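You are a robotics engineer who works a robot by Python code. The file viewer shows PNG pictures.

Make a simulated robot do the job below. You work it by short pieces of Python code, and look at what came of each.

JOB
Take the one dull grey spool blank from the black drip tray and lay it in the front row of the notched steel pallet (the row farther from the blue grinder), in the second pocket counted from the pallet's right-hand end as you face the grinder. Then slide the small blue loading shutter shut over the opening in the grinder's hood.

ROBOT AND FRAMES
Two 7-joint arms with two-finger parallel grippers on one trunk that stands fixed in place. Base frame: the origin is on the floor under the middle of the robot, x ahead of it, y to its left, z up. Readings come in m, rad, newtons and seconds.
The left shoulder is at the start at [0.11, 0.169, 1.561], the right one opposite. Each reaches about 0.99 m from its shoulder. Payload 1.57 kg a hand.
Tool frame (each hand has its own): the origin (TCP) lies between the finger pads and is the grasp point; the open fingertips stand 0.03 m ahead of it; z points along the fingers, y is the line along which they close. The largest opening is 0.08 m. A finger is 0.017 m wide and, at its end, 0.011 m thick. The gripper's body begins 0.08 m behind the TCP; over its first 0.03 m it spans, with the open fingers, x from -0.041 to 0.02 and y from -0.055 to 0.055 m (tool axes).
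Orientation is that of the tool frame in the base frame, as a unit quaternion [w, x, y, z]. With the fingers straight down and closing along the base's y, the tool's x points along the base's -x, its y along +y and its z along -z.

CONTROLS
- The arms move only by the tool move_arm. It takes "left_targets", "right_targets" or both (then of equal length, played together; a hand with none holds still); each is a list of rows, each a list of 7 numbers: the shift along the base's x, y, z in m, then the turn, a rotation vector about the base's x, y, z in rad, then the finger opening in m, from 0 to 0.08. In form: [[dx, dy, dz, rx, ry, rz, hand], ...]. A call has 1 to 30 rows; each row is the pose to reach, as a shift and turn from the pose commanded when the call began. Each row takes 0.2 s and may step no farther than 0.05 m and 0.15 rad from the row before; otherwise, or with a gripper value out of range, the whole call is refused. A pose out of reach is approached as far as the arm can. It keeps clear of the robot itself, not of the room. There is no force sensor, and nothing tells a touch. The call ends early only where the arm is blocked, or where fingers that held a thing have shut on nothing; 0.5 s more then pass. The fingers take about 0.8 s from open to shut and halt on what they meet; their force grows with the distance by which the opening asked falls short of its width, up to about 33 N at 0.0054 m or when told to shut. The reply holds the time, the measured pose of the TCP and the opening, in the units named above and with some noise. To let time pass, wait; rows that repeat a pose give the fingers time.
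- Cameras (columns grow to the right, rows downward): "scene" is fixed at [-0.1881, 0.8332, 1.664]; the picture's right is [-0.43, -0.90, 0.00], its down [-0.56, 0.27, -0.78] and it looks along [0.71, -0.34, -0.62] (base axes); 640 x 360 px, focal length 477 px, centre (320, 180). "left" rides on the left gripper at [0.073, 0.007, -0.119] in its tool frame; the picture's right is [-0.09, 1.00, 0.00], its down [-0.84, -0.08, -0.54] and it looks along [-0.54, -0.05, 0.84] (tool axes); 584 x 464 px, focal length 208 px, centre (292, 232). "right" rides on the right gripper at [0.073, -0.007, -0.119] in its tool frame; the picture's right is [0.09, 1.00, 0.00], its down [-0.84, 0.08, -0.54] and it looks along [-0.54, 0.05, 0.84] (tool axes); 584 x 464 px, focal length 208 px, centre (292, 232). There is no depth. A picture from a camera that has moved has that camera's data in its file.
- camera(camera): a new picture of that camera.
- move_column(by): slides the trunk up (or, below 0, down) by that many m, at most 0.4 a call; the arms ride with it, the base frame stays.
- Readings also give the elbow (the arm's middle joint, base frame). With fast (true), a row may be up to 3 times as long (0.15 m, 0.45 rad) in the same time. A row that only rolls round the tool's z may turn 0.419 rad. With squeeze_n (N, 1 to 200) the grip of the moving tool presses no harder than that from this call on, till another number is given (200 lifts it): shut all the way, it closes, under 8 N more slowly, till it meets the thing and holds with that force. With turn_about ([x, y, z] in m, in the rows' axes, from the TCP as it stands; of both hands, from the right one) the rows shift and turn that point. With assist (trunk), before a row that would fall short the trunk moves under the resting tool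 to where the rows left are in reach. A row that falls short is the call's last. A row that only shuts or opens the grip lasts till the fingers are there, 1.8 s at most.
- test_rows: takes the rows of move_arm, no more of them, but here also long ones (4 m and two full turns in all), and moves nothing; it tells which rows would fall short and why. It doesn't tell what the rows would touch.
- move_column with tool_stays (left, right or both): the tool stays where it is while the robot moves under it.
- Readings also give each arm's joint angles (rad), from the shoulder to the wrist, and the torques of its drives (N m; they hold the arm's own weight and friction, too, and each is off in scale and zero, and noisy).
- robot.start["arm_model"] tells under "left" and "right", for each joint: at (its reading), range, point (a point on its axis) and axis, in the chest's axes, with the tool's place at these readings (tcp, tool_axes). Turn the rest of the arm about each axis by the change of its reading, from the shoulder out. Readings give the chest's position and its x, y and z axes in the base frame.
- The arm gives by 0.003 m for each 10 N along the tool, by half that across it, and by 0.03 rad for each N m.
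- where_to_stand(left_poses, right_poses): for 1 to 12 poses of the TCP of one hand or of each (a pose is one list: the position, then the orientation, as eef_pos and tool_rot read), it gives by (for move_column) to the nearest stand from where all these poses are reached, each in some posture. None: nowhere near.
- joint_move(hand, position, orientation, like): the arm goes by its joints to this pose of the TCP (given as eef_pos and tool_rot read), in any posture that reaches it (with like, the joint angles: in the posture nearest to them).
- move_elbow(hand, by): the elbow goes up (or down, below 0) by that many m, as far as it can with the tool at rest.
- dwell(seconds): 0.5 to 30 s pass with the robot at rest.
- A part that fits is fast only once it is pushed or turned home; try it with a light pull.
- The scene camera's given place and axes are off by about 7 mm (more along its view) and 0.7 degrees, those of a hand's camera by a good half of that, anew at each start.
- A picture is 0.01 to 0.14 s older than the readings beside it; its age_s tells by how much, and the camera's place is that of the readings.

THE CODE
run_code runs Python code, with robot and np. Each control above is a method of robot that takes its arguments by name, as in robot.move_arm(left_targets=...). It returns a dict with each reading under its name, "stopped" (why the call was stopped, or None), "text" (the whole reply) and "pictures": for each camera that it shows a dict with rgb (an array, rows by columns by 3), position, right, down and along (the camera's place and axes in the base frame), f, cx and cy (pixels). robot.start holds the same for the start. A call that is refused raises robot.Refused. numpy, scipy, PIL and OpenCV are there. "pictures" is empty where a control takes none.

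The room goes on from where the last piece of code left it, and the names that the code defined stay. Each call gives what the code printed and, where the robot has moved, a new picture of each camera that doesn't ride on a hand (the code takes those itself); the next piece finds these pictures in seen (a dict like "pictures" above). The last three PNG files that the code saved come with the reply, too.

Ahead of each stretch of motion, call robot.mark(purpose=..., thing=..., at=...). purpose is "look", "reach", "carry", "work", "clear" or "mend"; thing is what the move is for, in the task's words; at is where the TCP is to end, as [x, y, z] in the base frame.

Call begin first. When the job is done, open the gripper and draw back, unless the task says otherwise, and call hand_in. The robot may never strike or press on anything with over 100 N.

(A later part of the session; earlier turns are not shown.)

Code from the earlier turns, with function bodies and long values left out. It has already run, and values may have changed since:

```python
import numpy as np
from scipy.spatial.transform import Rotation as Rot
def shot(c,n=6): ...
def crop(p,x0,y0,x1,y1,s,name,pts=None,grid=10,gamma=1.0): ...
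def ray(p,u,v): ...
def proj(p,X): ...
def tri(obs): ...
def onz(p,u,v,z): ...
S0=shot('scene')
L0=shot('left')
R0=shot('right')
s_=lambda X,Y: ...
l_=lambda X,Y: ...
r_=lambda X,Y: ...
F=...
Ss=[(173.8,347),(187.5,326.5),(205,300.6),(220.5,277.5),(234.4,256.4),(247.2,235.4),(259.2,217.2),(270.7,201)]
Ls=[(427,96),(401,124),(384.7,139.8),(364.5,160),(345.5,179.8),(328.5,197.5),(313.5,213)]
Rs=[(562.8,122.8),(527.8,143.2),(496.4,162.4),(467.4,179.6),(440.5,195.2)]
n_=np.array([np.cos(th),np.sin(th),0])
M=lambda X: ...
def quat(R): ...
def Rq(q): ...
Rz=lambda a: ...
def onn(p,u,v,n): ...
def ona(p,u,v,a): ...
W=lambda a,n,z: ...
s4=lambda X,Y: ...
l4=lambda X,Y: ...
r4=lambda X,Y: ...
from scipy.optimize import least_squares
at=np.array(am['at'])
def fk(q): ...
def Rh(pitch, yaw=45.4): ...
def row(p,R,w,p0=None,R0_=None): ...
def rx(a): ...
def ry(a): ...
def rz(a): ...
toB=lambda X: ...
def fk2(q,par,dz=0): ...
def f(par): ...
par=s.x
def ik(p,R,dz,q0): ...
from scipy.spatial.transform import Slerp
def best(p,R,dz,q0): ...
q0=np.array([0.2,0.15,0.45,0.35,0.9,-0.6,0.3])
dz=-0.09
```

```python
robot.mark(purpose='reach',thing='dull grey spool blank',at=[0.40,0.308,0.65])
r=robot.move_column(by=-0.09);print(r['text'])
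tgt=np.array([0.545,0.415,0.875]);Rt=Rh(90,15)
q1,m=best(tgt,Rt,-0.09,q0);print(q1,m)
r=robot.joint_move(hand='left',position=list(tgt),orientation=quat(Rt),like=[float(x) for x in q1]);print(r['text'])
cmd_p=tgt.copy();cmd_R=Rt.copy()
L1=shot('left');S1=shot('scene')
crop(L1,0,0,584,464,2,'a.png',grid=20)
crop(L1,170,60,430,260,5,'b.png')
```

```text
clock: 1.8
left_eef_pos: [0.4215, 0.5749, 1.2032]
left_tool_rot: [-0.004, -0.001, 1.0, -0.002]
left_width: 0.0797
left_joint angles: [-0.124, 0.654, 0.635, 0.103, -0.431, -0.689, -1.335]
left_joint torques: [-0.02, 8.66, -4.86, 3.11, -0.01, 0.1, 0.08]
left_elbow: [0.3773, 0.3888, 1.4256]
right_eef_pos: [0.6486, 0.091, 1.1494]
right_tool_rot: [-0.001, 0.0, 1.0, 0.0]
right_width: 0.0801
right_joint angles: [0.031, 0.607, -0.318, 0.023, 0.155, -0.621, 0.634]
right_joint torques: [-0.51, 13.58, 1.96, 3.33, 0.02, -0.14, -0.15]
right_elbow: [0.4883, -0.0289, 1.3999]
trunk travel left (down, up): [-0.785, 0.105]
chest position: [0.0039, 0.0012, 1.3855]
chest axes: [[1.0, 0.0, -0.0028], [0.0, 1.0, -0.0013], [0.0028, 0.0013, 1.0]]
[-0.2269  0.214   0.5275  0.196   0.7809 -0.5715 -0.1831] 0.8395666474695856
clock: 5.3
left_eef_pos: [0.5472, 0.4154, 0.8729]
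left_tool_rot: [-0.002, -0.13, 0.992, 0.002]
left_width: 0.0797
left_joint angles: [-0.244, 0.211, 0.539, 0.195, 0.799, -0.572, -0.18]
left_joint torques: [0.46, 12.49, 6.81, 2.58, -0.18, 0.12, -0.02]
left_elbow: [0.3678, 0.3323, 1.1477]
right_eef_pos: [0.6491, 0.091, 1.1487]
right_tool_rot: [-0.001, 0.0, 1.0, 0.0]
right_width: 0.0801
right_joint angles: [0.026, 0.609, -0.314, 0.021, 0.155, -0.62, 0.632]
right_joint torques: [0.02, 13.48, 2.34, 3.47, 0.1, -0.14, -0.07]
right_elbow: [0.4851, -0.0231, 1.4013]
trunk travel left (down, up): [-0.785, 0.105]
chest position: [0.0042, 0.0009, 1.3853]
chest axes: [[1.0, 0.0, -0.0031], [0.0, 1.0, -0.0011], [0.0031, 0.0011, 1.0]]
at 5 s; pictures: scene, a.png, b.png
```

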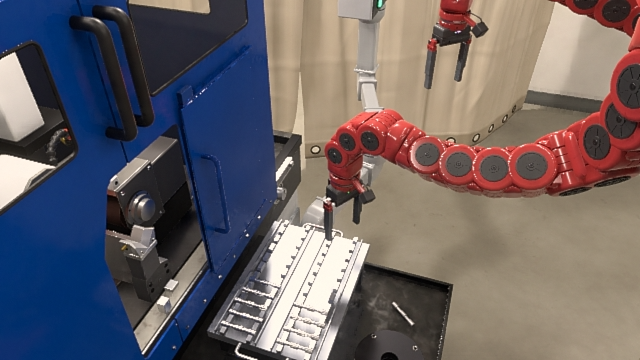

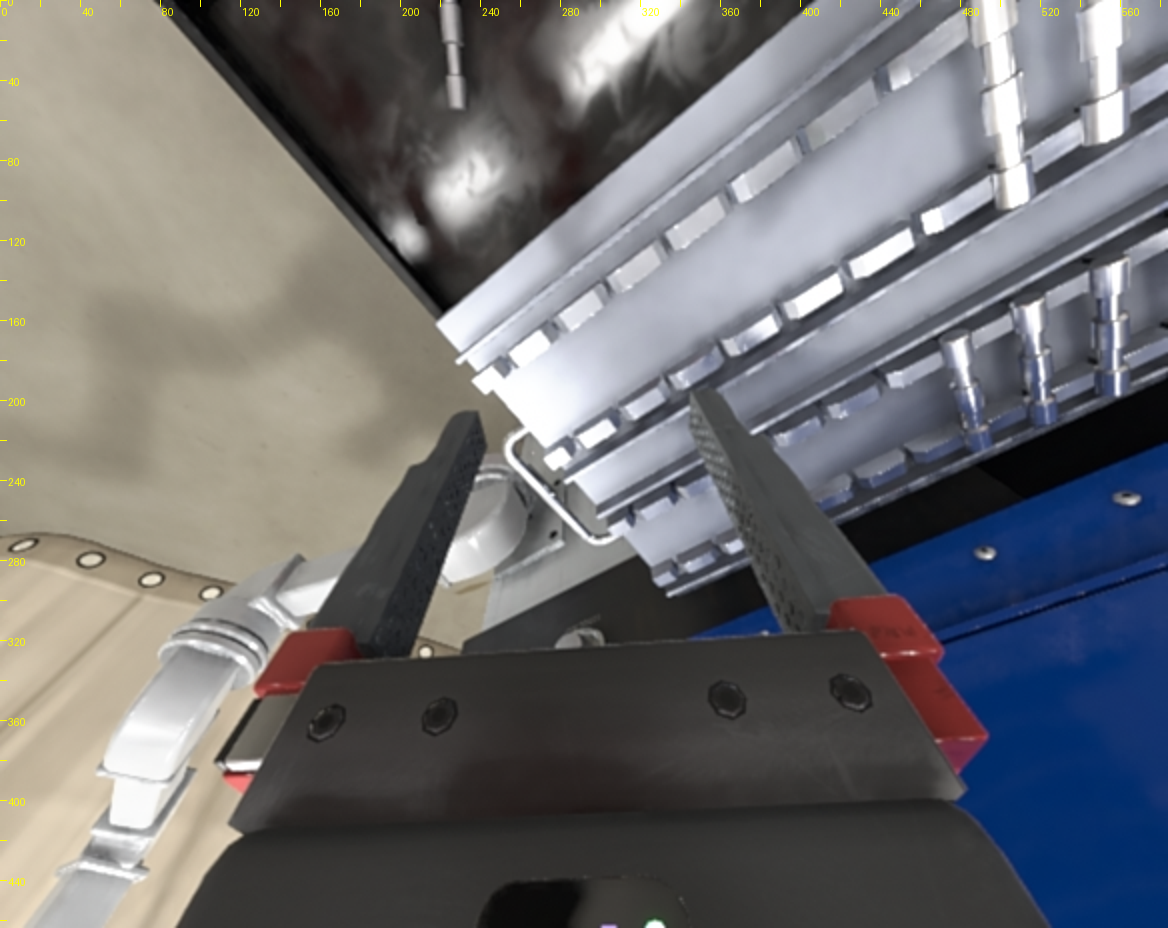

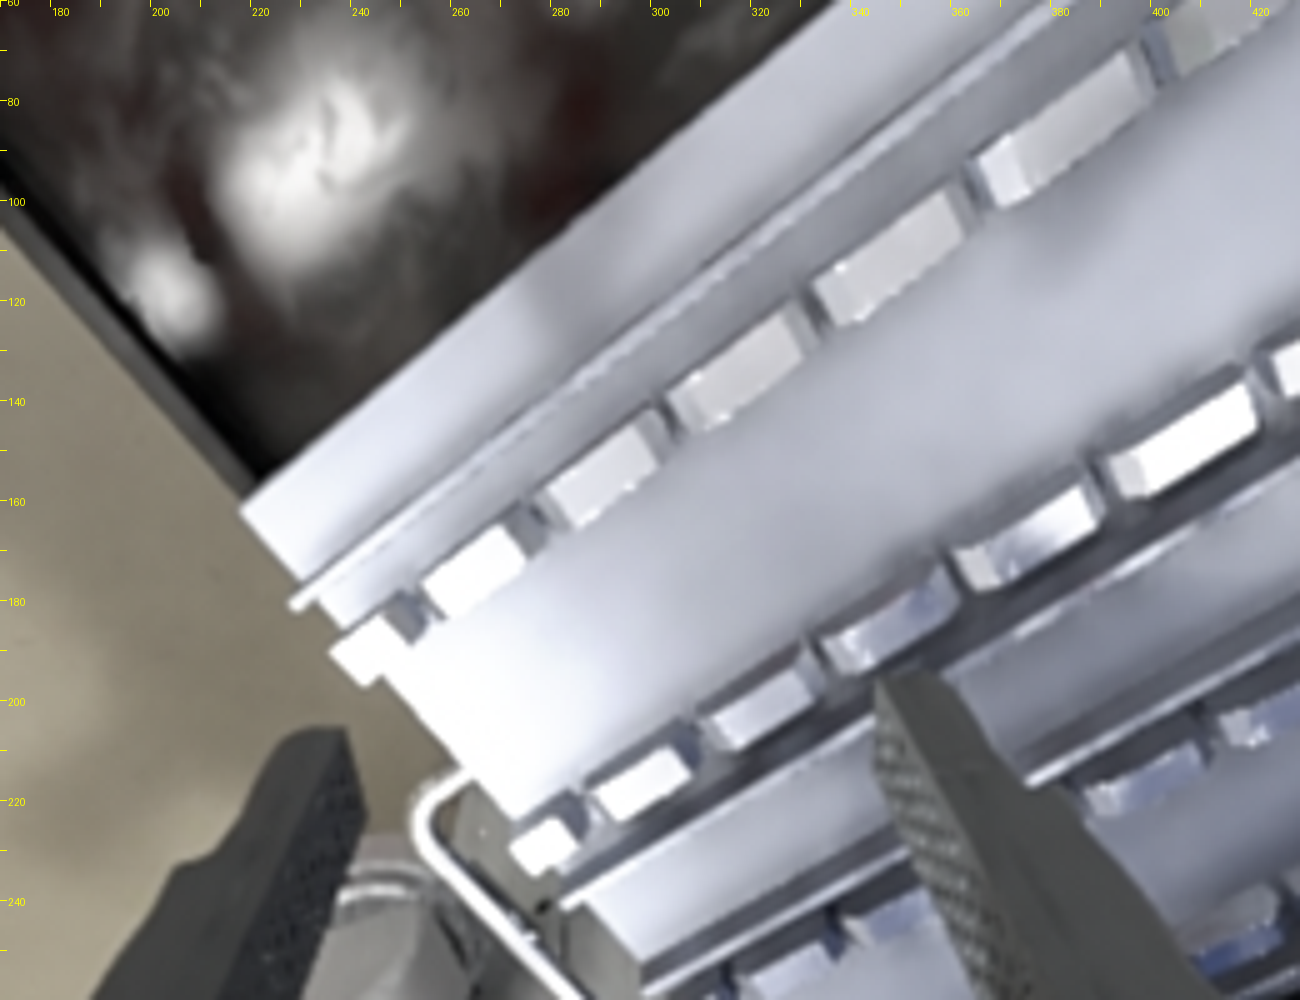

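```python
from scipy.interpolate import PchipInterpolator, CubicSpline
cmd_w=0.08
def mkrows(way,step=0.03,rstep=0.1,nmin=2,ease=True):
    ps=np.array([cmd_p]+[np.array(w[0],float) for w in way]);Rs_=Rot.from_matrix([cmd_R]+[w[1] for w in way]);ws=[cmd_w]+[w[2] for w in way]
    d=[max(np.linalg.norm(ps[i+1]-ps[i])/step,(Rs_[i+1]*Rs_[i].inv()).magnitude()/rstep,1e-3) for i in range(len(way))]
    s=np.r_[0,np.cumsum(d)]
    N=max(nmin,int(np.ceil(s[-1]))+(2 if ease else 0))
    v=np.ones(N)
    if ease and N>=4: v[0]=v[-1]=0.35;v[1]=v[-2]=0.75
    t=np.minimum(np.cumsum(v)/v.sum()*s[-1],s[-1])
    sp=PchipInterpolator(s,ps);sl=Slerp(s,Rs_)
    return [row(sp(x),sl(x).as_matrix(),float(np.interp(x,s,ws))) for x in t]
def go(way,test=True,kw={},**k):
    global cmd_p,cmd_R,cmd_w,last
    rows=mkrows(way,**k)
    if test:
        t=robot.test_rows(left_targets=rows)['text']
        if 'every row' not in t: print('NOT MOVED',t);return None
    r=robot.move_arm(left_targets=rows,**kw);last=r
    cmd_p=np.array(way[-1][0],float);cmd_R=way[-1][1];cmd_w=way[-1][2]
    print(len(rows),'rows; stopped',r['stopped'],'pos',r['left_eef_pos'],'err',np.array(r['left_eef_pos'])-cmd_p,'rot err',Rot.from_matrix(Rq(r['left_tool_rot'])@cmd_R.T).as_rotvec(),'w',r['left_width'],'\n q',r['left_joint angles'],'tau',r['left_joint torques'])
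    return r
print(tri(F['spA']+[(L1,228.7,53.5)]))
robot.mark(purpose='reach',thing='dull grey spool blank',at=[0.40,0.308,0.65])
r=go([([0.47,0.355,0.835],Rh(90,11),0.06),([0.415,0.317,0.77],Rh(90,8),0.045),([0.40,0.308,0.705],Rh(90,7),0.04)],step=0.035)
L2=shot('left');S2=shot('scene')
crop(L2,0,0,584,464,2,'a.png',grid=20)
crop(L2,220,100,370,260,7,'b.png')
```

```text
(array([0.439 , 0.3124, 0.6277]), [array([ 1.3, -0.4]), array([1.3, 0.9]), array([-0., -2.]), array([1. , 1.6])])
10 rows; stopped None pos [0.4001, 0.3094, 0.7082] err [0.0001 0.0014 0.0032] rot err [0.0019 0.0021 0.0019] w 0.041 
 q [-0.152, -0.03, 0.422, 0.356, 0.857, -0.463, 0.168] tau [0.31, 7.15, 4.68, 1.63, -0.05, 0.12, 0.05]
at 9 s; pictures: scene, a.png, b.png
```

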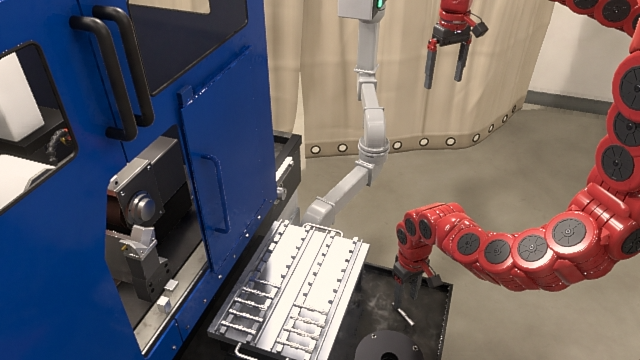

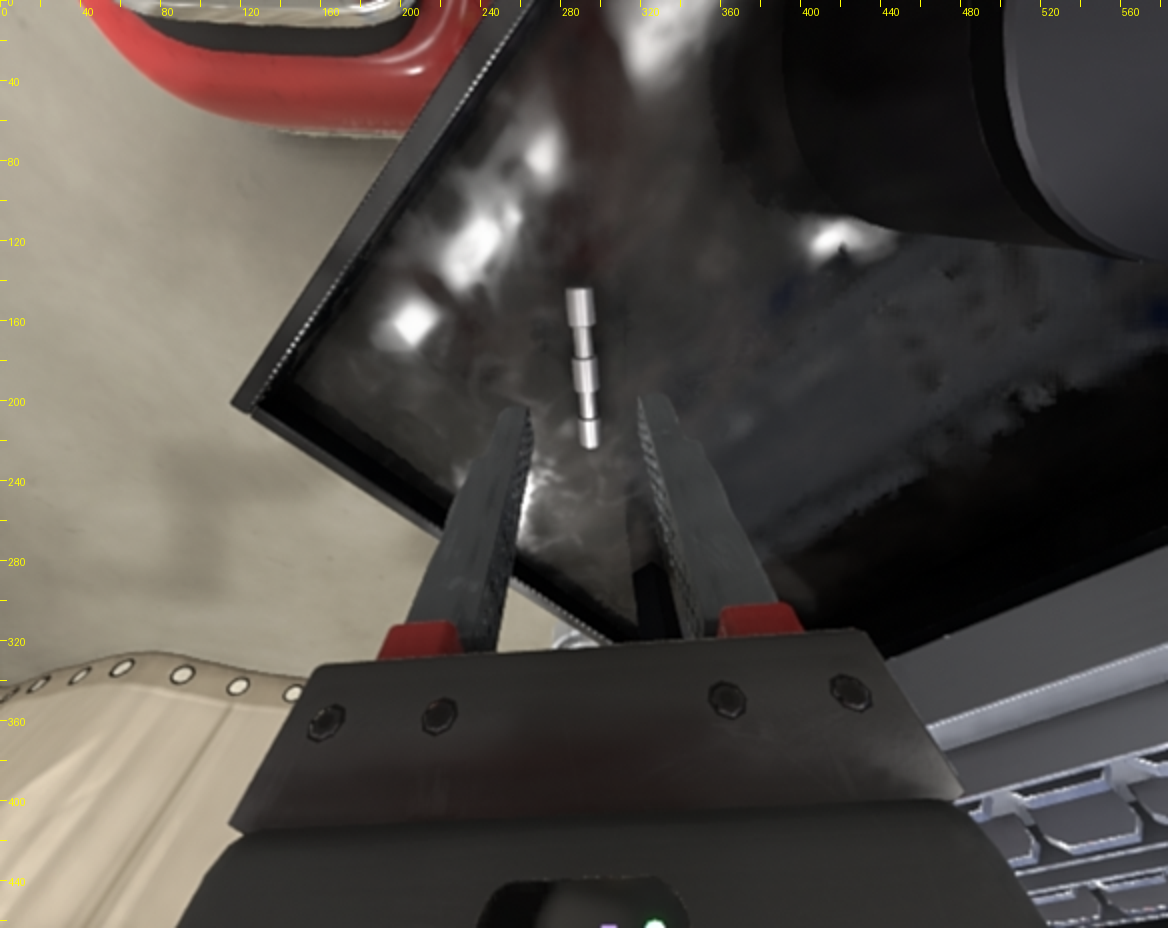

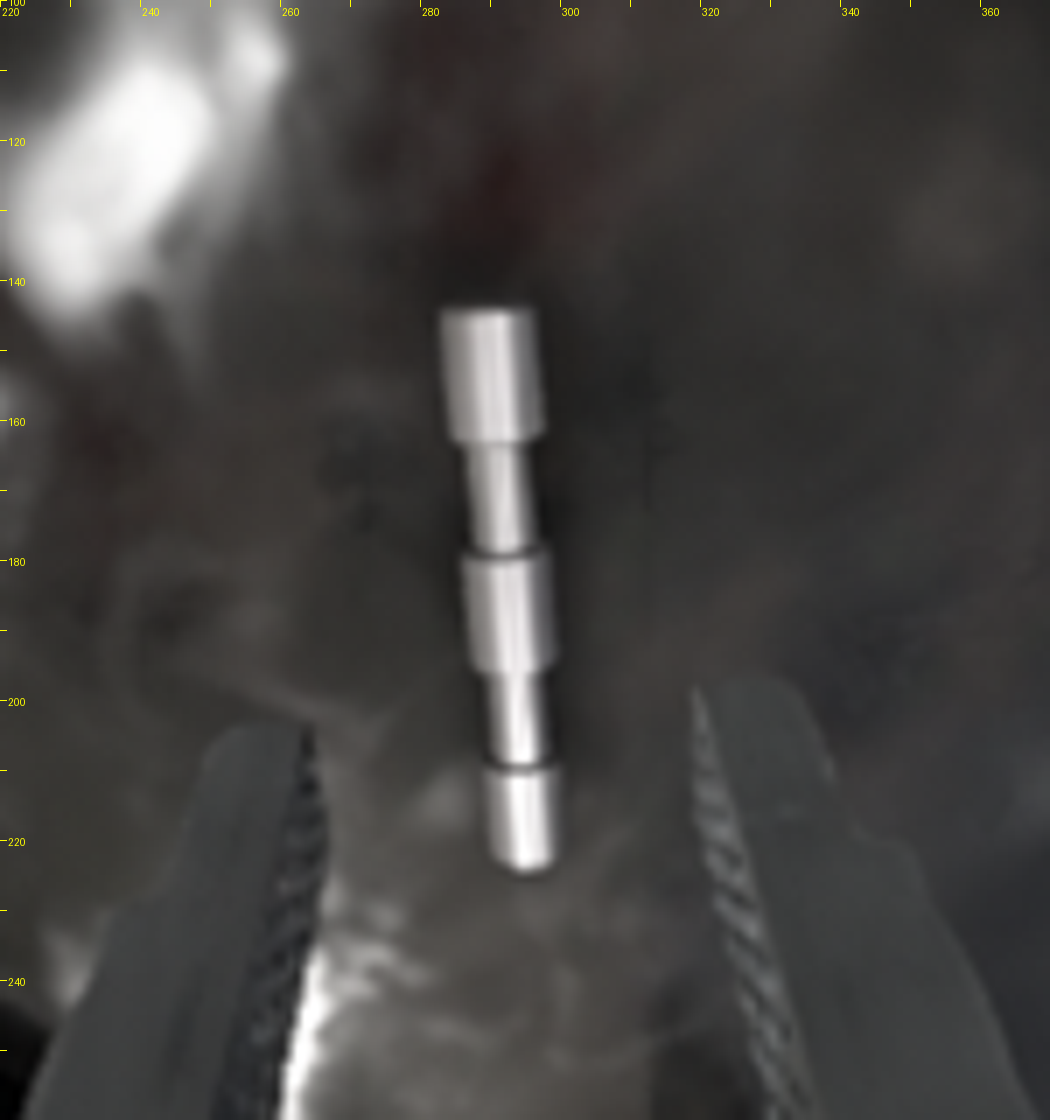

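```python
crop(L1,200,0,260,70,12,'a.png')
crop(L1,215,185,375,245,8,'b.png',gamma=0.7)
crop(L1,420,0,584,130,8,'c.png')
def toolpose():
    rs=[robot.camera(camera='left') for i in range(1)]
    return rs[0]
rr=toolpose();print(rr.keys())
Rm=Rq(last['left_tool_rot']);pm=np.array(last['left_eef_pos'])
print(Rm.T@(L2['position']-pm),Rm.T@L2['right'],Rm.T@L2['down'],Rm.T@L2['along'])
for w in [0.0797,0.041]:
  for x in [0.0085,-0.0085]:
    print(w,x,[proj(L2,pm+Rm@np.array([x,sg*w/2,0.03])) for sg in (-1,1)])
print(tri([(L2,295,222.5),(L1,228.7,53.5),F['spA'][1]]))
print(tri([(L2,289.5,145),F['spB'][1]]))
for i in range(3,8): print(proj(L1,tri([(S0,*Ss[i]),(R0,*Rs[i-3])])[0]))
```

```text
dict_keys(['stopped', 'text', 'taken', 'pictures'])
[ 0.0744  0.0052 -0.1193] [-0.0906  0.9959  0.0012] [-0.8378 -0.0755 -0.5408] [-0.5385 -0.0501  0.8411]
0.0797 0.0085 [array([242.7402, 203.8254]), array([345.1147, 195.2688])]
0.0797 -0.0085 [array([247.212 , 222.4934]), array([344.1281, 214.8446])]
0.041 0.0085 [array([267.132 , 201.7867]), array([319.7905, 197.3854])]
0.041 -0.0085 [array([270.3268, 220.6692]), array([320.1782, 216.7348])]
(array([0.4368, 0.3119, 0.6346]), [array([-0.2, -0.4]), array([-0.6, -1.6]), array([0.4, 0.5])])
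(array([0.3579, 0.3046, 0.6397]), [array([ 0.5, -1.1]), array([-0.1,  0.3])])
[560.257  250.3153]
[490.3374 276.0673]
[432.0613 300.4772]
[381.6969 319.7277]
[337.7225 335.3692]
at 9 s; pictures: a.png, b.png, c.png
```

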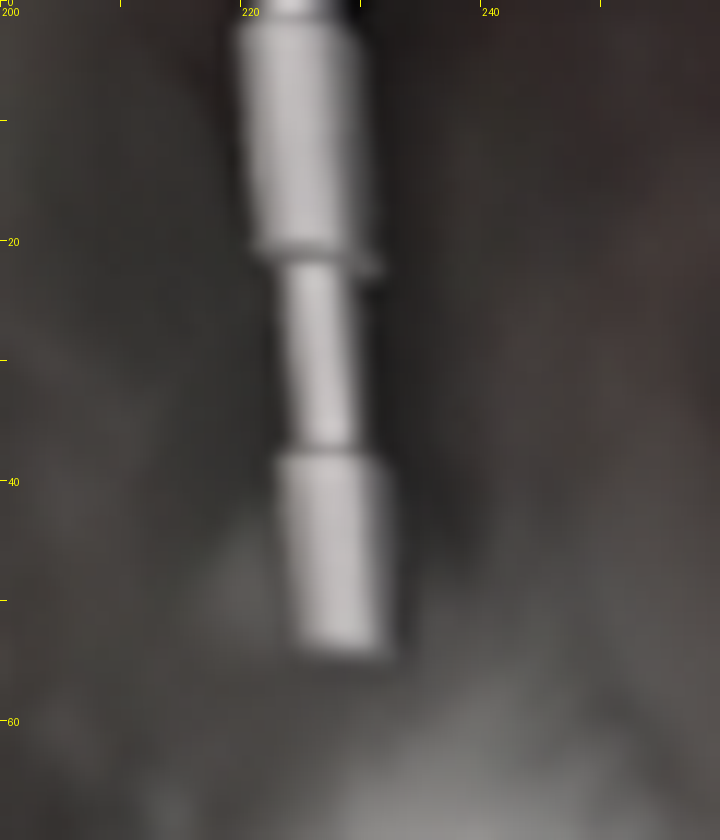

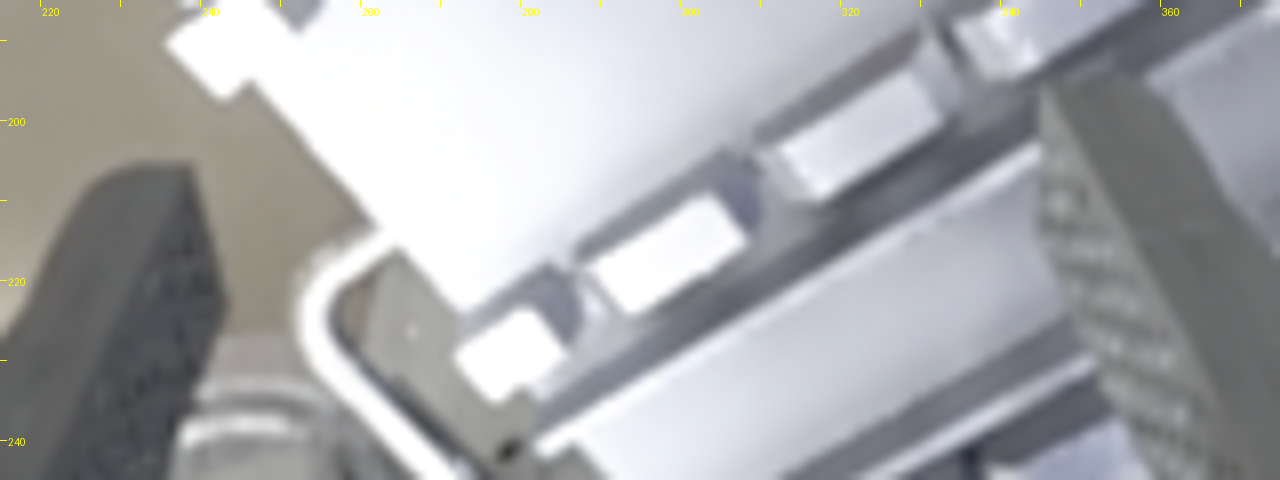

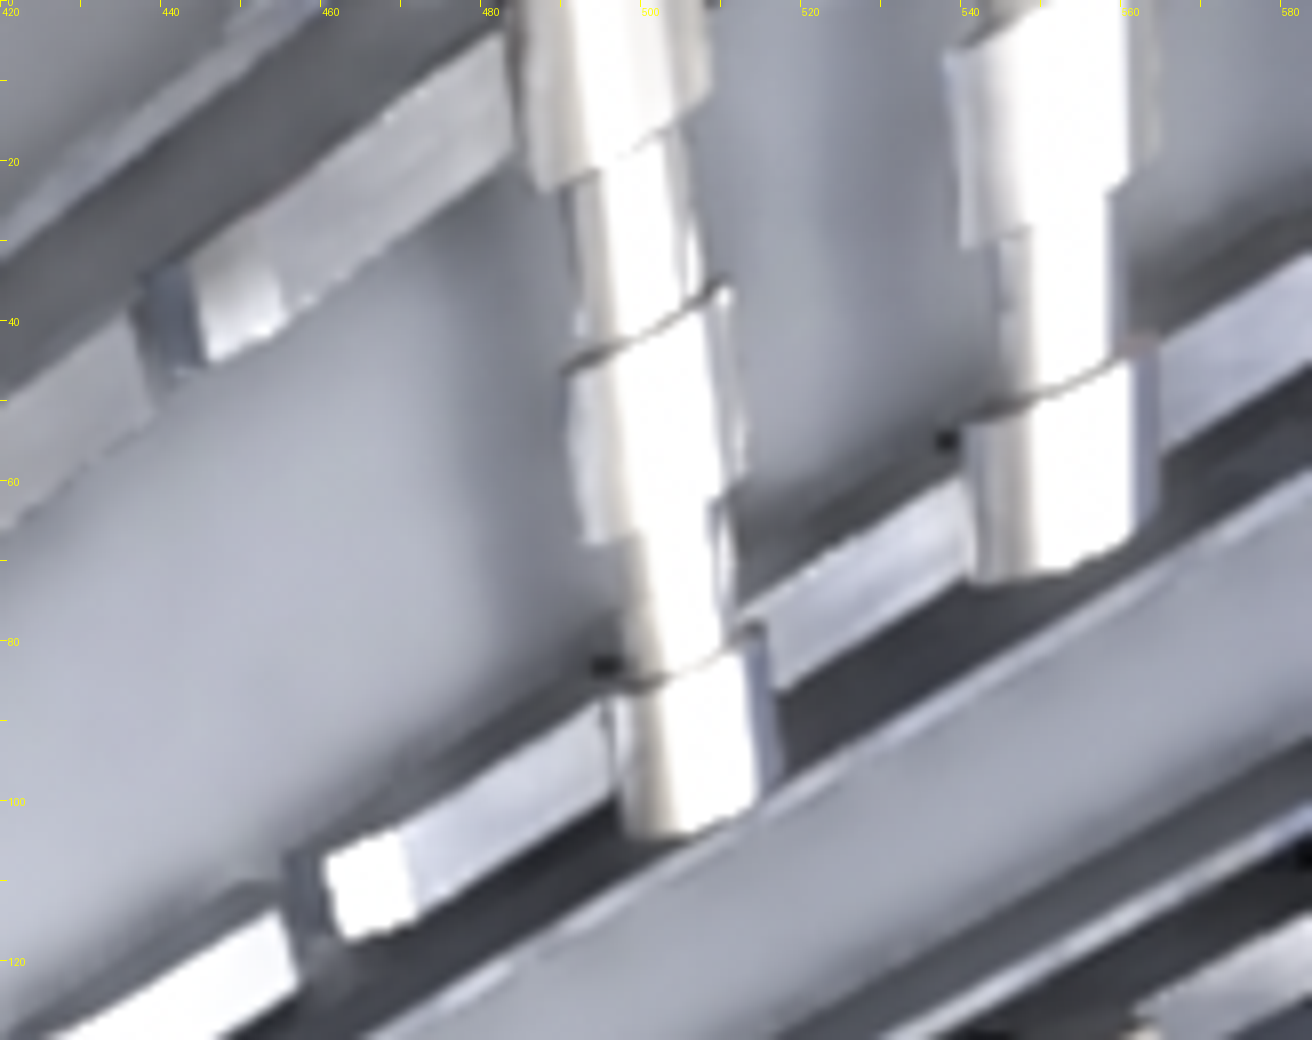

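```python
PIC={'S0':S0,'L0':L0,'R0':R0,'L1':L1,'L2':L2}
def nm(p):
    return [k for k,v in PIC.items() if v is p][0]
OB={}
for k in ['spA','spB','palFR','palBR','palBL','tray','bolt1','bolt2']:
    OB[k]=[(nm(p),u,v,0.6) for p,u,v in F[k]]
for k in ['f1','f2','f3','f7','r1','r2','r3','r7']:
    OB[k]=[(nm(p),u,v,0.6 if p is not R0 else 2.0) for p,u,v in F[k]]
l2=lambda X,Y,s=0.5:('L2',220+X/7,100+Y/7,s)
l1=lambda X,Y,s=0.6:('L1',200+X/12,Y/12,s)
l1b=lambda X,Y,s=0.6:('L1',170+X/5,60+Y/5,s)
OB['spB']+=[l2(487.5,311.5)];OB['spA']+=[l2(526,862),l1(350,652)]
OB['m1']=[l2(505.5,555),l1(301,27),('R0',385.9,22.8,0.8)];OB['m2']=[l2(513.5,666),l1(318,257),('R0',384.9,31.5,0.8)];OB['m3']=[l2(521.5,765),l1(336,465),('R0',383.5,40.2,0.8)]
OB['palFR']+=[l1b(239,511)];OB['tray']+=[('L2',115,202,1.5)]
OB['f1']+=[l1b(403,622,1)];OB['f2']+=[l1b(522,535,1)];OB['f3']+=[l1b(655,436,1)];OB['r1']+=[l1b(570,820,1)];OB['r2']+=[l1b(686,748,1)];OB['r3']+=[l1b(812,672,1)]
for i in range(8):
    o=[('S0',*Ss[i],0.6)]
    if i<6:o.append(('L0',*Ls[i+1],0.6))
    if i>=3:o.append(('R0',*Rs[i-3],0.6))
    OB[f'sc{i}']=o
OB['sc3'].append(('L1',563,249,0.8));OB['sc4'].append(('L1',492.5,276.5,0.8))
camT=dict(position=np.array([0.0732,0.0067,-0.119]),right=np.array([-0.0915,0.9958,0.]),down=np.array([-0.8374,-0.077,-0.5411]),along=np.array([-0.5388,-0.0496,0.8409]),f=207.9,cx=292,cy=232)
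def corr(p,x):
    A=np.array([p['right'],p['down'],p['along']]).T
    q=dict(p);q['position']=p['position']+A@x[:3];B=A@Rot.from_rotvec(x[3:6]).as_matrix()
    q['right'],q['down'],q['along']=B.T;return q
FT=[(0.0797,1,-1,238.7,205.4),(0.0797,-1,-1,243.4,223),(0.0797,1,1,345,195.7),(0.0797,-1,1,344.3,214.5),(0.041,1,-1,264.3,203.3),(0.041,1,1,319,198)]
st=robot.start
SF=[(np.array(st['left_eef_pos'])+Rq(st['left_tool_rot'])@[0,-.045,.03],323.6,115.5),(np.array(st['left_eef_pos'])+Rq(st['left_tool_rot'])@[0,.045,.03],271.8,128.5),(np.array(st['right_eef_pos'])+Rq(st['right_tool_rot'])@[0,.045,.03],433.2,52.5),(np.array(st['right_eef_pos'])+Rq(st['right_tool_rot'])@[0,-.045,.03],464.6,45.7)]
def ba(extra=None):
    keys=list(OB);pn=list(PIC)
    X0=np.array([tri([(PIC[c],u,v) for c,u,v,s in OB[k]])[0] for k in keys])
    nc=18+3+6*len(pn)
    def cams(x):
        m={'S':x[0:6],'L':x[6:12],'R':x[12:18]}
        return {c:corr(PIC[c],m[c[0]]+x[21+6*i:27+6*i]) for i,c in enumerate(pn)}
    def f(x):
        C=cams(x);X=x[nc:].reshape(-1,3);res=[]
        for k,Xi in zip(keys,X):
            for c,u,v,s in OB[k]: res+=list((proj(C[c],Xi)-[u,v])/s)
        ct=corr(camT,x[6:12])
        for w,sx,sy,u,v in FT: res+=list((proj(ct,[sx*(0.0085+x[18]),sy*(w/2+x[19]),0.03+x[20]])-[u,v])/0.5)
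        for Xi,u,v in SF: res+=list((proj(C['S0'],Xi)-[u,v])/1.2)
        res+=list(x[:6]/[.005,.005,.009,.008,.008,.008])+list(x[6:12]/[.003,.003,.004,.005,.005,.005])+list(x[12:18]/[.003,.003,.004,.005,.005,.005])+list(x[18:21]/[.0007,.0007,.0007])
        res+=list((x[21:nc].reshape(-1,6)/[.0005,.0005,.0005,.0012,.0012,.0012]).ravel())
        D=dict(zip(keys,X))
        res+=[(D[k][2]-D['spA'][2])/0.0003 for k in ['spB','m1','m2','m3']]
        if extra: res+=extra(D)
        return np.array(res)
    s=least_squares(f,np.r_[np.zeros(nc),X0.ravel()],loss='soft_l1',x_scale=0.003)
    cov=np.linalg.inv(s.jac.T@s.jac);sd=np.sqrt(np.diag(cov))
    print('rms',np.sqrt(np.mean(s.fun**2)),'S',s.x[:6],'L',s.x[6:12],'R',s.x[12:18],s.x[18:21])
    return cams(s.x),dict(zip(keys,s.x[nc:].reshape(-1,3))),dict(zip(keys,sd[nc:].reshape(-1,3))),s.x
C,D,SD,xx=ba()
for k in D: print(k,D[k],M(D[k]),SD[k],[list(np.round(proj(C[c],D[k])-[u,v],1).tolist()) for c,u,v,s in OB[k]])
```

```text
rms 0.4408544403672393 S [ 0.0015 -0.0015  0.0039  0.0001  0.001  -0.002 ] L [-0.0004 -0.0022  0.0027 -0.0042  0.0011  0.0029] R [ 0.0003 -0.0007  0.0013  0.0048 -0.001   0.0008] [-0.0005  0.0006 -0.0003]
spA [0.4399 0.3126 0.6279] [0.0938 0.5314 0.6279] [0.0013 0.0007 0.0023] [[-0.0, 0.4], [0.5, 0.4], [-0.2, 0.0], [0.1, -0.5], [-0.3, 0.4]]
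spB [0.3603 0.3042 0.6279] [0.0429 0.4696 0.6279] [0.0011 0.0008 0.0023] [[-0.4, 0.2], [0.2, -0.0], [0.6, 0.1], [-0.2, -0.0]]
palFR [0.5451 0.3322 0.756 ] [0.1549 0.6193 0.756 ] [0.0014 0.001  0.003 ] [[-0.0, 0.8], [0.2, 0.0], [0.5, 0.3], [-0.4, -0.0]]
palBR [0.7346 0.5241 0.76  ] [0.1551 0.889  0.76  ] [0.0023 0.0016 0.003 ] [[0.0, -0.3], [0.5, 0.1], [-0.2, -0.4]]
palBL [0.4717 0.7844 0.7609] [-0.2149  0.8897  0.7609] [0.0026 0.0017 0.0045] [[-0.2, -0.1], [-0.3, -0.2]]
tray [0.4177 0.1347 0.6348] [0.2028 0.3892 0.6348] [0.0016 0.0016 0.003 ] [[0.2, -0.1], [-0.1, 0.6], [-0.1, -0.5], [1.5, 0.1]]
bolt1 [0.327  0.4461 0.7186] [-0.0804  0.5472  0.7186] [0.0018 0.0018 0.0044] [[0.2, -0.0], [0.2, 0.0]]
bolt2 [0.261  0.3801 0.7194] [-0.081   0.4539  0.7194] [0.0015 0.0019 0.0042] [[-0.1, 0.0], [-0.1, 0.0]]
f1 [0.5572 0.3722 0.7738] [0.1354 0.6562 0.7738] [0.002  0.0013 0.0039] [[-0.1, -0.2], [-0.3, -0.1], [-1.3, 0.7], [0.3, -0.2]]
f2 [0.5356 0.3949 0.7712] [0.1041 0.6573 0.7712] [0.0018 0.0011 0.0041] [[-0.1, -0.4], [-0.2, -0.5], [-2.8, 1.7], [0.3, -0.1]]
f3 [0.5122 0.4184 0.7711] [0.0709 0.6576 0.7711] [0.0015 0.001  0.0034] [[-0.1, -0.3], [-0.2, -0.3], [-3.0, 1.9], [0.3, -0.2]]
f7 [0.4156 0.5128 0.7741] [-0.0642  0.657   0.7741] [0.0016 0.0014 0.003 ] [[0.2, -0.0], [0.2, 0.1], [-0.2, -0.4]]
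r1 [0.6009 0.4151 0.7722] [0.1364 0.7174 0.7722] [0.0026 0.0014 0.0041] [[-0.0, -0.2], [-0.5, -0.1], [-2.5, 1.5], [0.8, -0.2]]
r2 [0.5775 0.4387 0.7716] [0.1032 0.7178 0.7716] [0.0022 0.0012 0.0036] [[0.1, -0.1], [-0.2, 0.3], [-2.5, 0.8], [0.7, -0.4]]
r3 [0.5545 0.4619 0.7721] [0.0705 0.7183 0.7721] [0.0018 0.0011 0.0031] [[-0.1, -0.1], [-0.3, 0.0], [-2.2, 1.3], [0.4, -0.3]]
r7 [0.4602 0.5562 0.7744] [-0.0629  0.7191  0.7744] [0.0019 0.0015 0.0032] [[-0.3, -0.1], [-0.2, -0.3], [-0.6, 0.1]]
m1 [0.3916 0.3078 0.6279] [0.0627 0.4941 0.6279] [0.0011 0.0007 0.0023] [[0.0, 0.0], [-0.2, 0.0], [0.6, -0.0]]
m2 [0.408  0.3095 0.6279] [0.0732 0.5068 0.6279] [0.0012 0.0007 0.0023] [[0.1, 0.1], [-0.1, -0.1], [0.1, 0.1]]
m3 [0.424  0.3113 0.6279] [0.0833 0.5193 0.6279] [0.0012 0.0007 0.0023] [[0.1, 0.2], [-0.1, -0.1], [0.2, -0.2]]
sc0 [0.4282 0.8566 0.8098] [-0.2965  0.9106  0.8098] [0.0023 0.0018 0.0039] [[0.2, 0.1], [0.2, 0.1]]
sc1 [0.4626 0.8204 0.811 ] [-0.2467  0.909   0.811 ] [0.0025 0.0018 0.0042] [[0.3, 0.1], [0.3, 0.2]]
sc2 [0.5095 0.7708 0.8135] [-0.1784  0.9066  0.8135] [0.0028 0.0016 0.0043] [[0.2, 0.1], [0.2, 0.2]]
sc3 [0.5638 0.7217 0.8059] [-0.1053  0.9098  0.8059] [0.0016 0.0015 0.0021] [[-0.0, 0.3], [-0.0, 0.1], [-0.1, -0.5], [-0.0, 0.6]]
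sc4 [0.6141 0.6724 0.8058] [-0.0349  0.91    0.8058] [0.0016 0.0015 0.0021] [[-0.0, -0.1], [0.3, -0.4], [0.2, -0.1], [-0.4, 0.2]]
sc5 [0.6652 0.6223 0.8076] [0.0367 0.9102 0.8076] [0.0019 0.0015 0.0025] [[0.0, 0.3], [-0.2, 0.3], [0.1, 0.1]]
sc6 [0.7154 0.5718 0.8084] [0.1079 0.9094 0.8084] [0.0021 0.0017 0.0026] [[0.1, 0.1], [0.1, 0.2]]
sc7 [0.7648 0.5209 0.8077] [0.1788 0.9079 0.8077] [0.0023 0.0017 0.0028] [[0.0, 0.0], [0.0, 0.0]]
at 9 s; pictures: none, as the robot has not moved
```

```python
off=np.array(last['left_eef_pos'])-cmd_p
g=np.array([0.400,0.3085,0.653])
robot.mark(purpose='reach',thing='dull grey spool blank',at=list(g))
r=go([(g-off,Rh(90,6),0.032)],step=0.018)
L3=shot('left',4)
crop(L3,200,110,390,290,6,'a.png')
```

```text
6 rows; stopped None pos [0.4009, 0.3076, 0.6521] err [0.001  0.0005 0.0023] rot err [ 0.0021 -0.0019  0.0033] w 0.0308 
 q [-0.276, -0.002, 0.354, 0.264, 0.777, -0.391, 0.028] tau [-0.01, -0.98, 0.17, -0.99, 0.46, -1.36, -0.03]
at 11 s; pictures: scene, a.png
```

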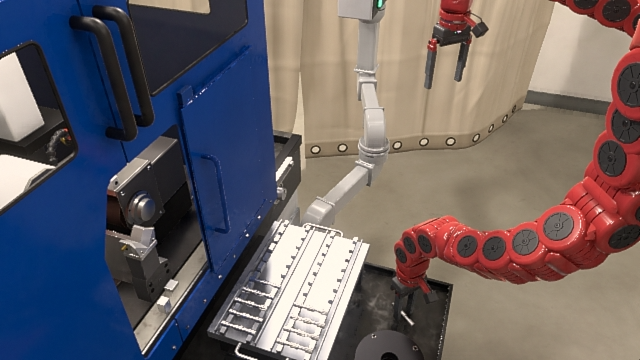

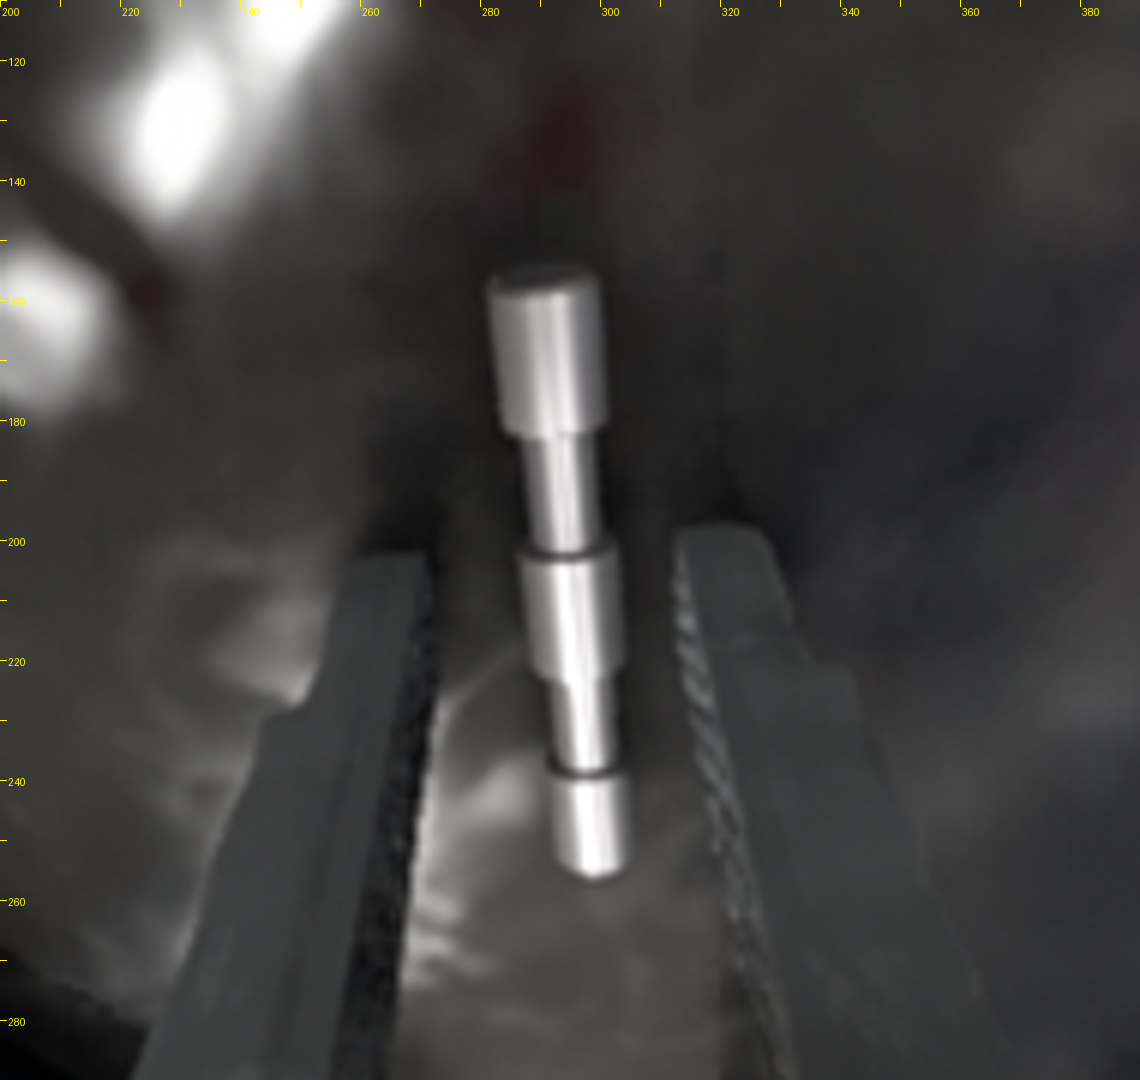

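```python
def jac(q,tip=0.03):
    q=np.array(q,float);J=[]
    p,R,_=fk2(q,par);p=p+R[:,2]*tip
    for i in range(7):
        e=np.zeros(7);e[i]=1e-5
        p2,R2,_=fk2(q+e,par);J.append((p2+R2[:,2]*tip-p)/1e-5)
    return np.array(J)
def gbasis(q):
    q=np.array(q,float);z=fk2(q,par)[2][:,2];B=[]
    for i in range(7):
        e=np.zeros(7);e[i]=1e-5;dz_=(fk2(q+e,par)[2][:,2]-z)/1e-5*9.81
        B.append([dz_[2:6].sum(),dz_[6:11].sum(),dz_[11:14].sum(),dz_[14]])
    return np.array(B)
data=[([-0.124,0.654,0.635,0.103,-0.431,-0.689,-1.335],[-0.02,8.66,-4.86,3.11,-0.01,0.1,0.08]),([-0.244,0.211,0.539,0.195,0.799,-0.572,-0.18],[0.46,12.49,6.81,2.58,-0.18,0.12,-0.02]),([-0.152,-0.03,0.422,0.356,0.857,-0.463,0.168],[0.31,7.15,4.68,1.63,-0.05,0.12,0.05])]
from scipy.optimize import nnls
for kk in [np.ones(7),np.array([1,3,2,4,1,3,1.])]:
    A=np.vstack([gbasis(q)/kk[:,None] for q,t in data]);b=np.hstack([t for q,t in data])
    m,res=nnls(A,b);print(m,res)
    q=last['left_joint angles'];dt=gbasis(q)@m/kk-np.array(last['left_joint torques'])
    Fx=np.linalg.lstsq(jac(q)/kk[:,None],dt,rcond=None);print('F',Fx[0],Fx[1],dt)
PIC['L3']=L3
l3=lambda X,Y,s=0.5:('L3',200+X/6,110+Y/6,s)
ct=corr(camT,xx[6:12])
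obs3=[(543,280),(553,428),(569,552),(578,671),(586,765),(592,866)]
def fitsp(obs):
    xs=np.array([0.04,0.024,0.008,-0.008,-0.024,-0.04])
    def f(y):
        d=np.array([1,y[3],y[4]]);d/=np.linalg.norm(d)
        return np.r_[np.ravel([proj(ct,y[:3]+d*x)-o for x,o in zip(xs,obs) if o is not None]),y[4]/0.03*0.5]
    s=least_squares(f,[0,0,0.025,0,0]);return s.x,s.fun.round(1)
print(fitsp([l3(*o)[1:3] for o in obs3]))
print(fitsp([l2(*o)[1:3] for o in [(487.5,311.5),(498,435),(505.5,555),(513.5,666),(521.5,765),(526,862)]]))
```

```text
[0.     0.3414 0.084  0.    ] 5.704919834695401
F [0.6908 1.3443 6.7099] [0.1874] [ 0.01    5.2979  4.4488  4.0471 -0.4602  1.4644  0.03  ]
[0.6693 0.4115 0.6376 0.    ] 4.322268299740102
F [ 2.3495  1.7354 21.2272] [0.3084] [ 0.01    6.0731  5.6814  4.0489 -0.4611  1.6242  0.03  ]
(array([0.0015, 0.0024, 0.0228, 0.0072, 0.002 ]), array([-0. ,  0.2,  0.4, -0.4, -0.4,  0.3, -0.2, -0.5, -0.1,  0.9,  0.3,
       -0.5,  0. ]))
(array([-0.001 ,  0.0006,  0.0801,  0.0238,  0.0173]), array([ 0.1, -0.4, -0.1,  0.4,  0. ,  0.2, -0. , -0. , -0.1,  0.2,  0.1,
       -0.4,  0.3]))
at 11 s; pictures: none, as the robot has not moved
```

```python
p1=cmd_p+[-0.001,0.0015,0.003]
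robot.mark(purpose='reach',thing='dull grey spool blank',at=[0.400,0.309,0.653])
r=robot.move_arm(left_targets=[row(p1,cmd_R,0.032),row(p1,cmd_R,0.0)],squeeze_n=20);last=r
cmd_p=p1;cmd_w=0.0
print(r['stopped'],r['left_eef_pos'],cmd_p,r['left_width'],r['left_joint torques'])
L4=shot('left',4)
crop(L4,200,110,390,290,6,'a.png')
```

```text
None [0.399, 0.3089, 0.6541] [0.3989 0.3086 0.6528] 0.0112 [0.06, 6.66, 4.76, 2.48, 0.07, 0.16, 0.01]
at 12 s; pictures: scene, a.png
```

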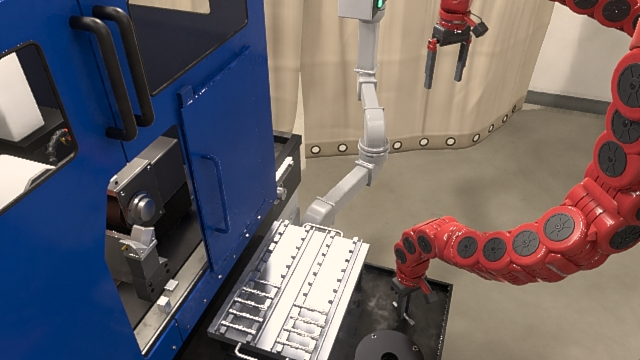

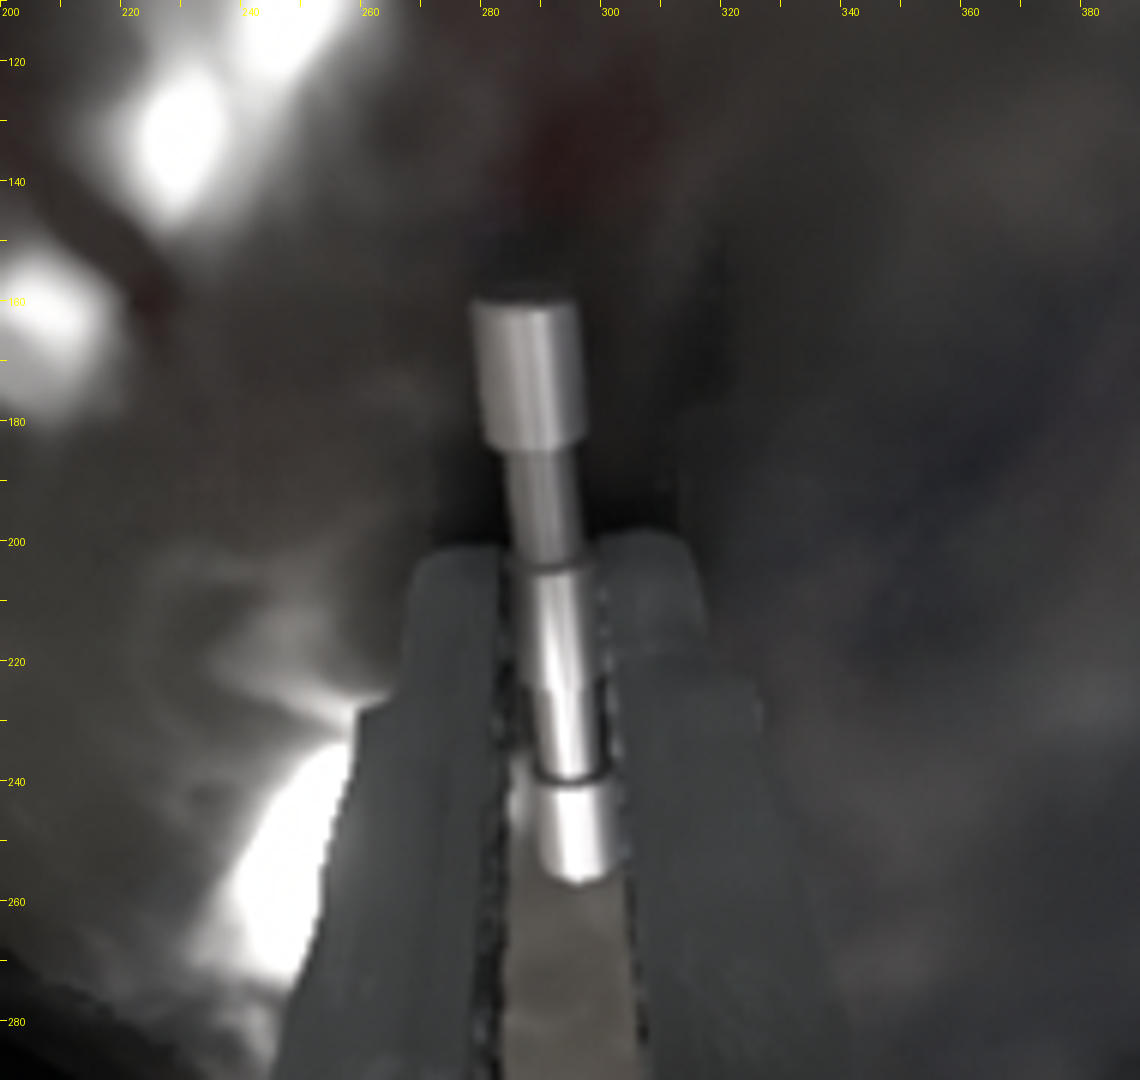

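```python
pk2=W(0.102,0.6878,0.804)
robot.mark(purpose='carry',thing='dull grey spool blank, to the second pocket from the right in the front row',at=list(pk2))
r=go([([0.402,0.31,0.72],Rh(90,10),0),([0.43,0.325,0.80],Rh(90,22),0),([0.485,0.362,0.836],Rh(90,35),0),(pk2+[0,0,0.022],Rh(90,45.4),0)],step=0.03)
L5=shot('left');S5=shot('scene')
crop(L5,0,0,584,464,2,'a.png',grid=20)
crop(L5,200,110,390,290,6,'b.png')
```

```text
13 rows; stopped None pos [0.5558, 0.4184, 0.8269] err [0.0002 0.0003 0.0009] rot err [-0.0037 -0.0015 -0.0039] w 0.0111 
 q [-0.14, 0.25, 0.424, 0.148, 0.588, -0.515, 0.26] tau [0.27, 14.12, 5.36, 3.6, -0.11, 0.04, 0.02]
at 16 s; pictures: scene, a.png, b.png
```

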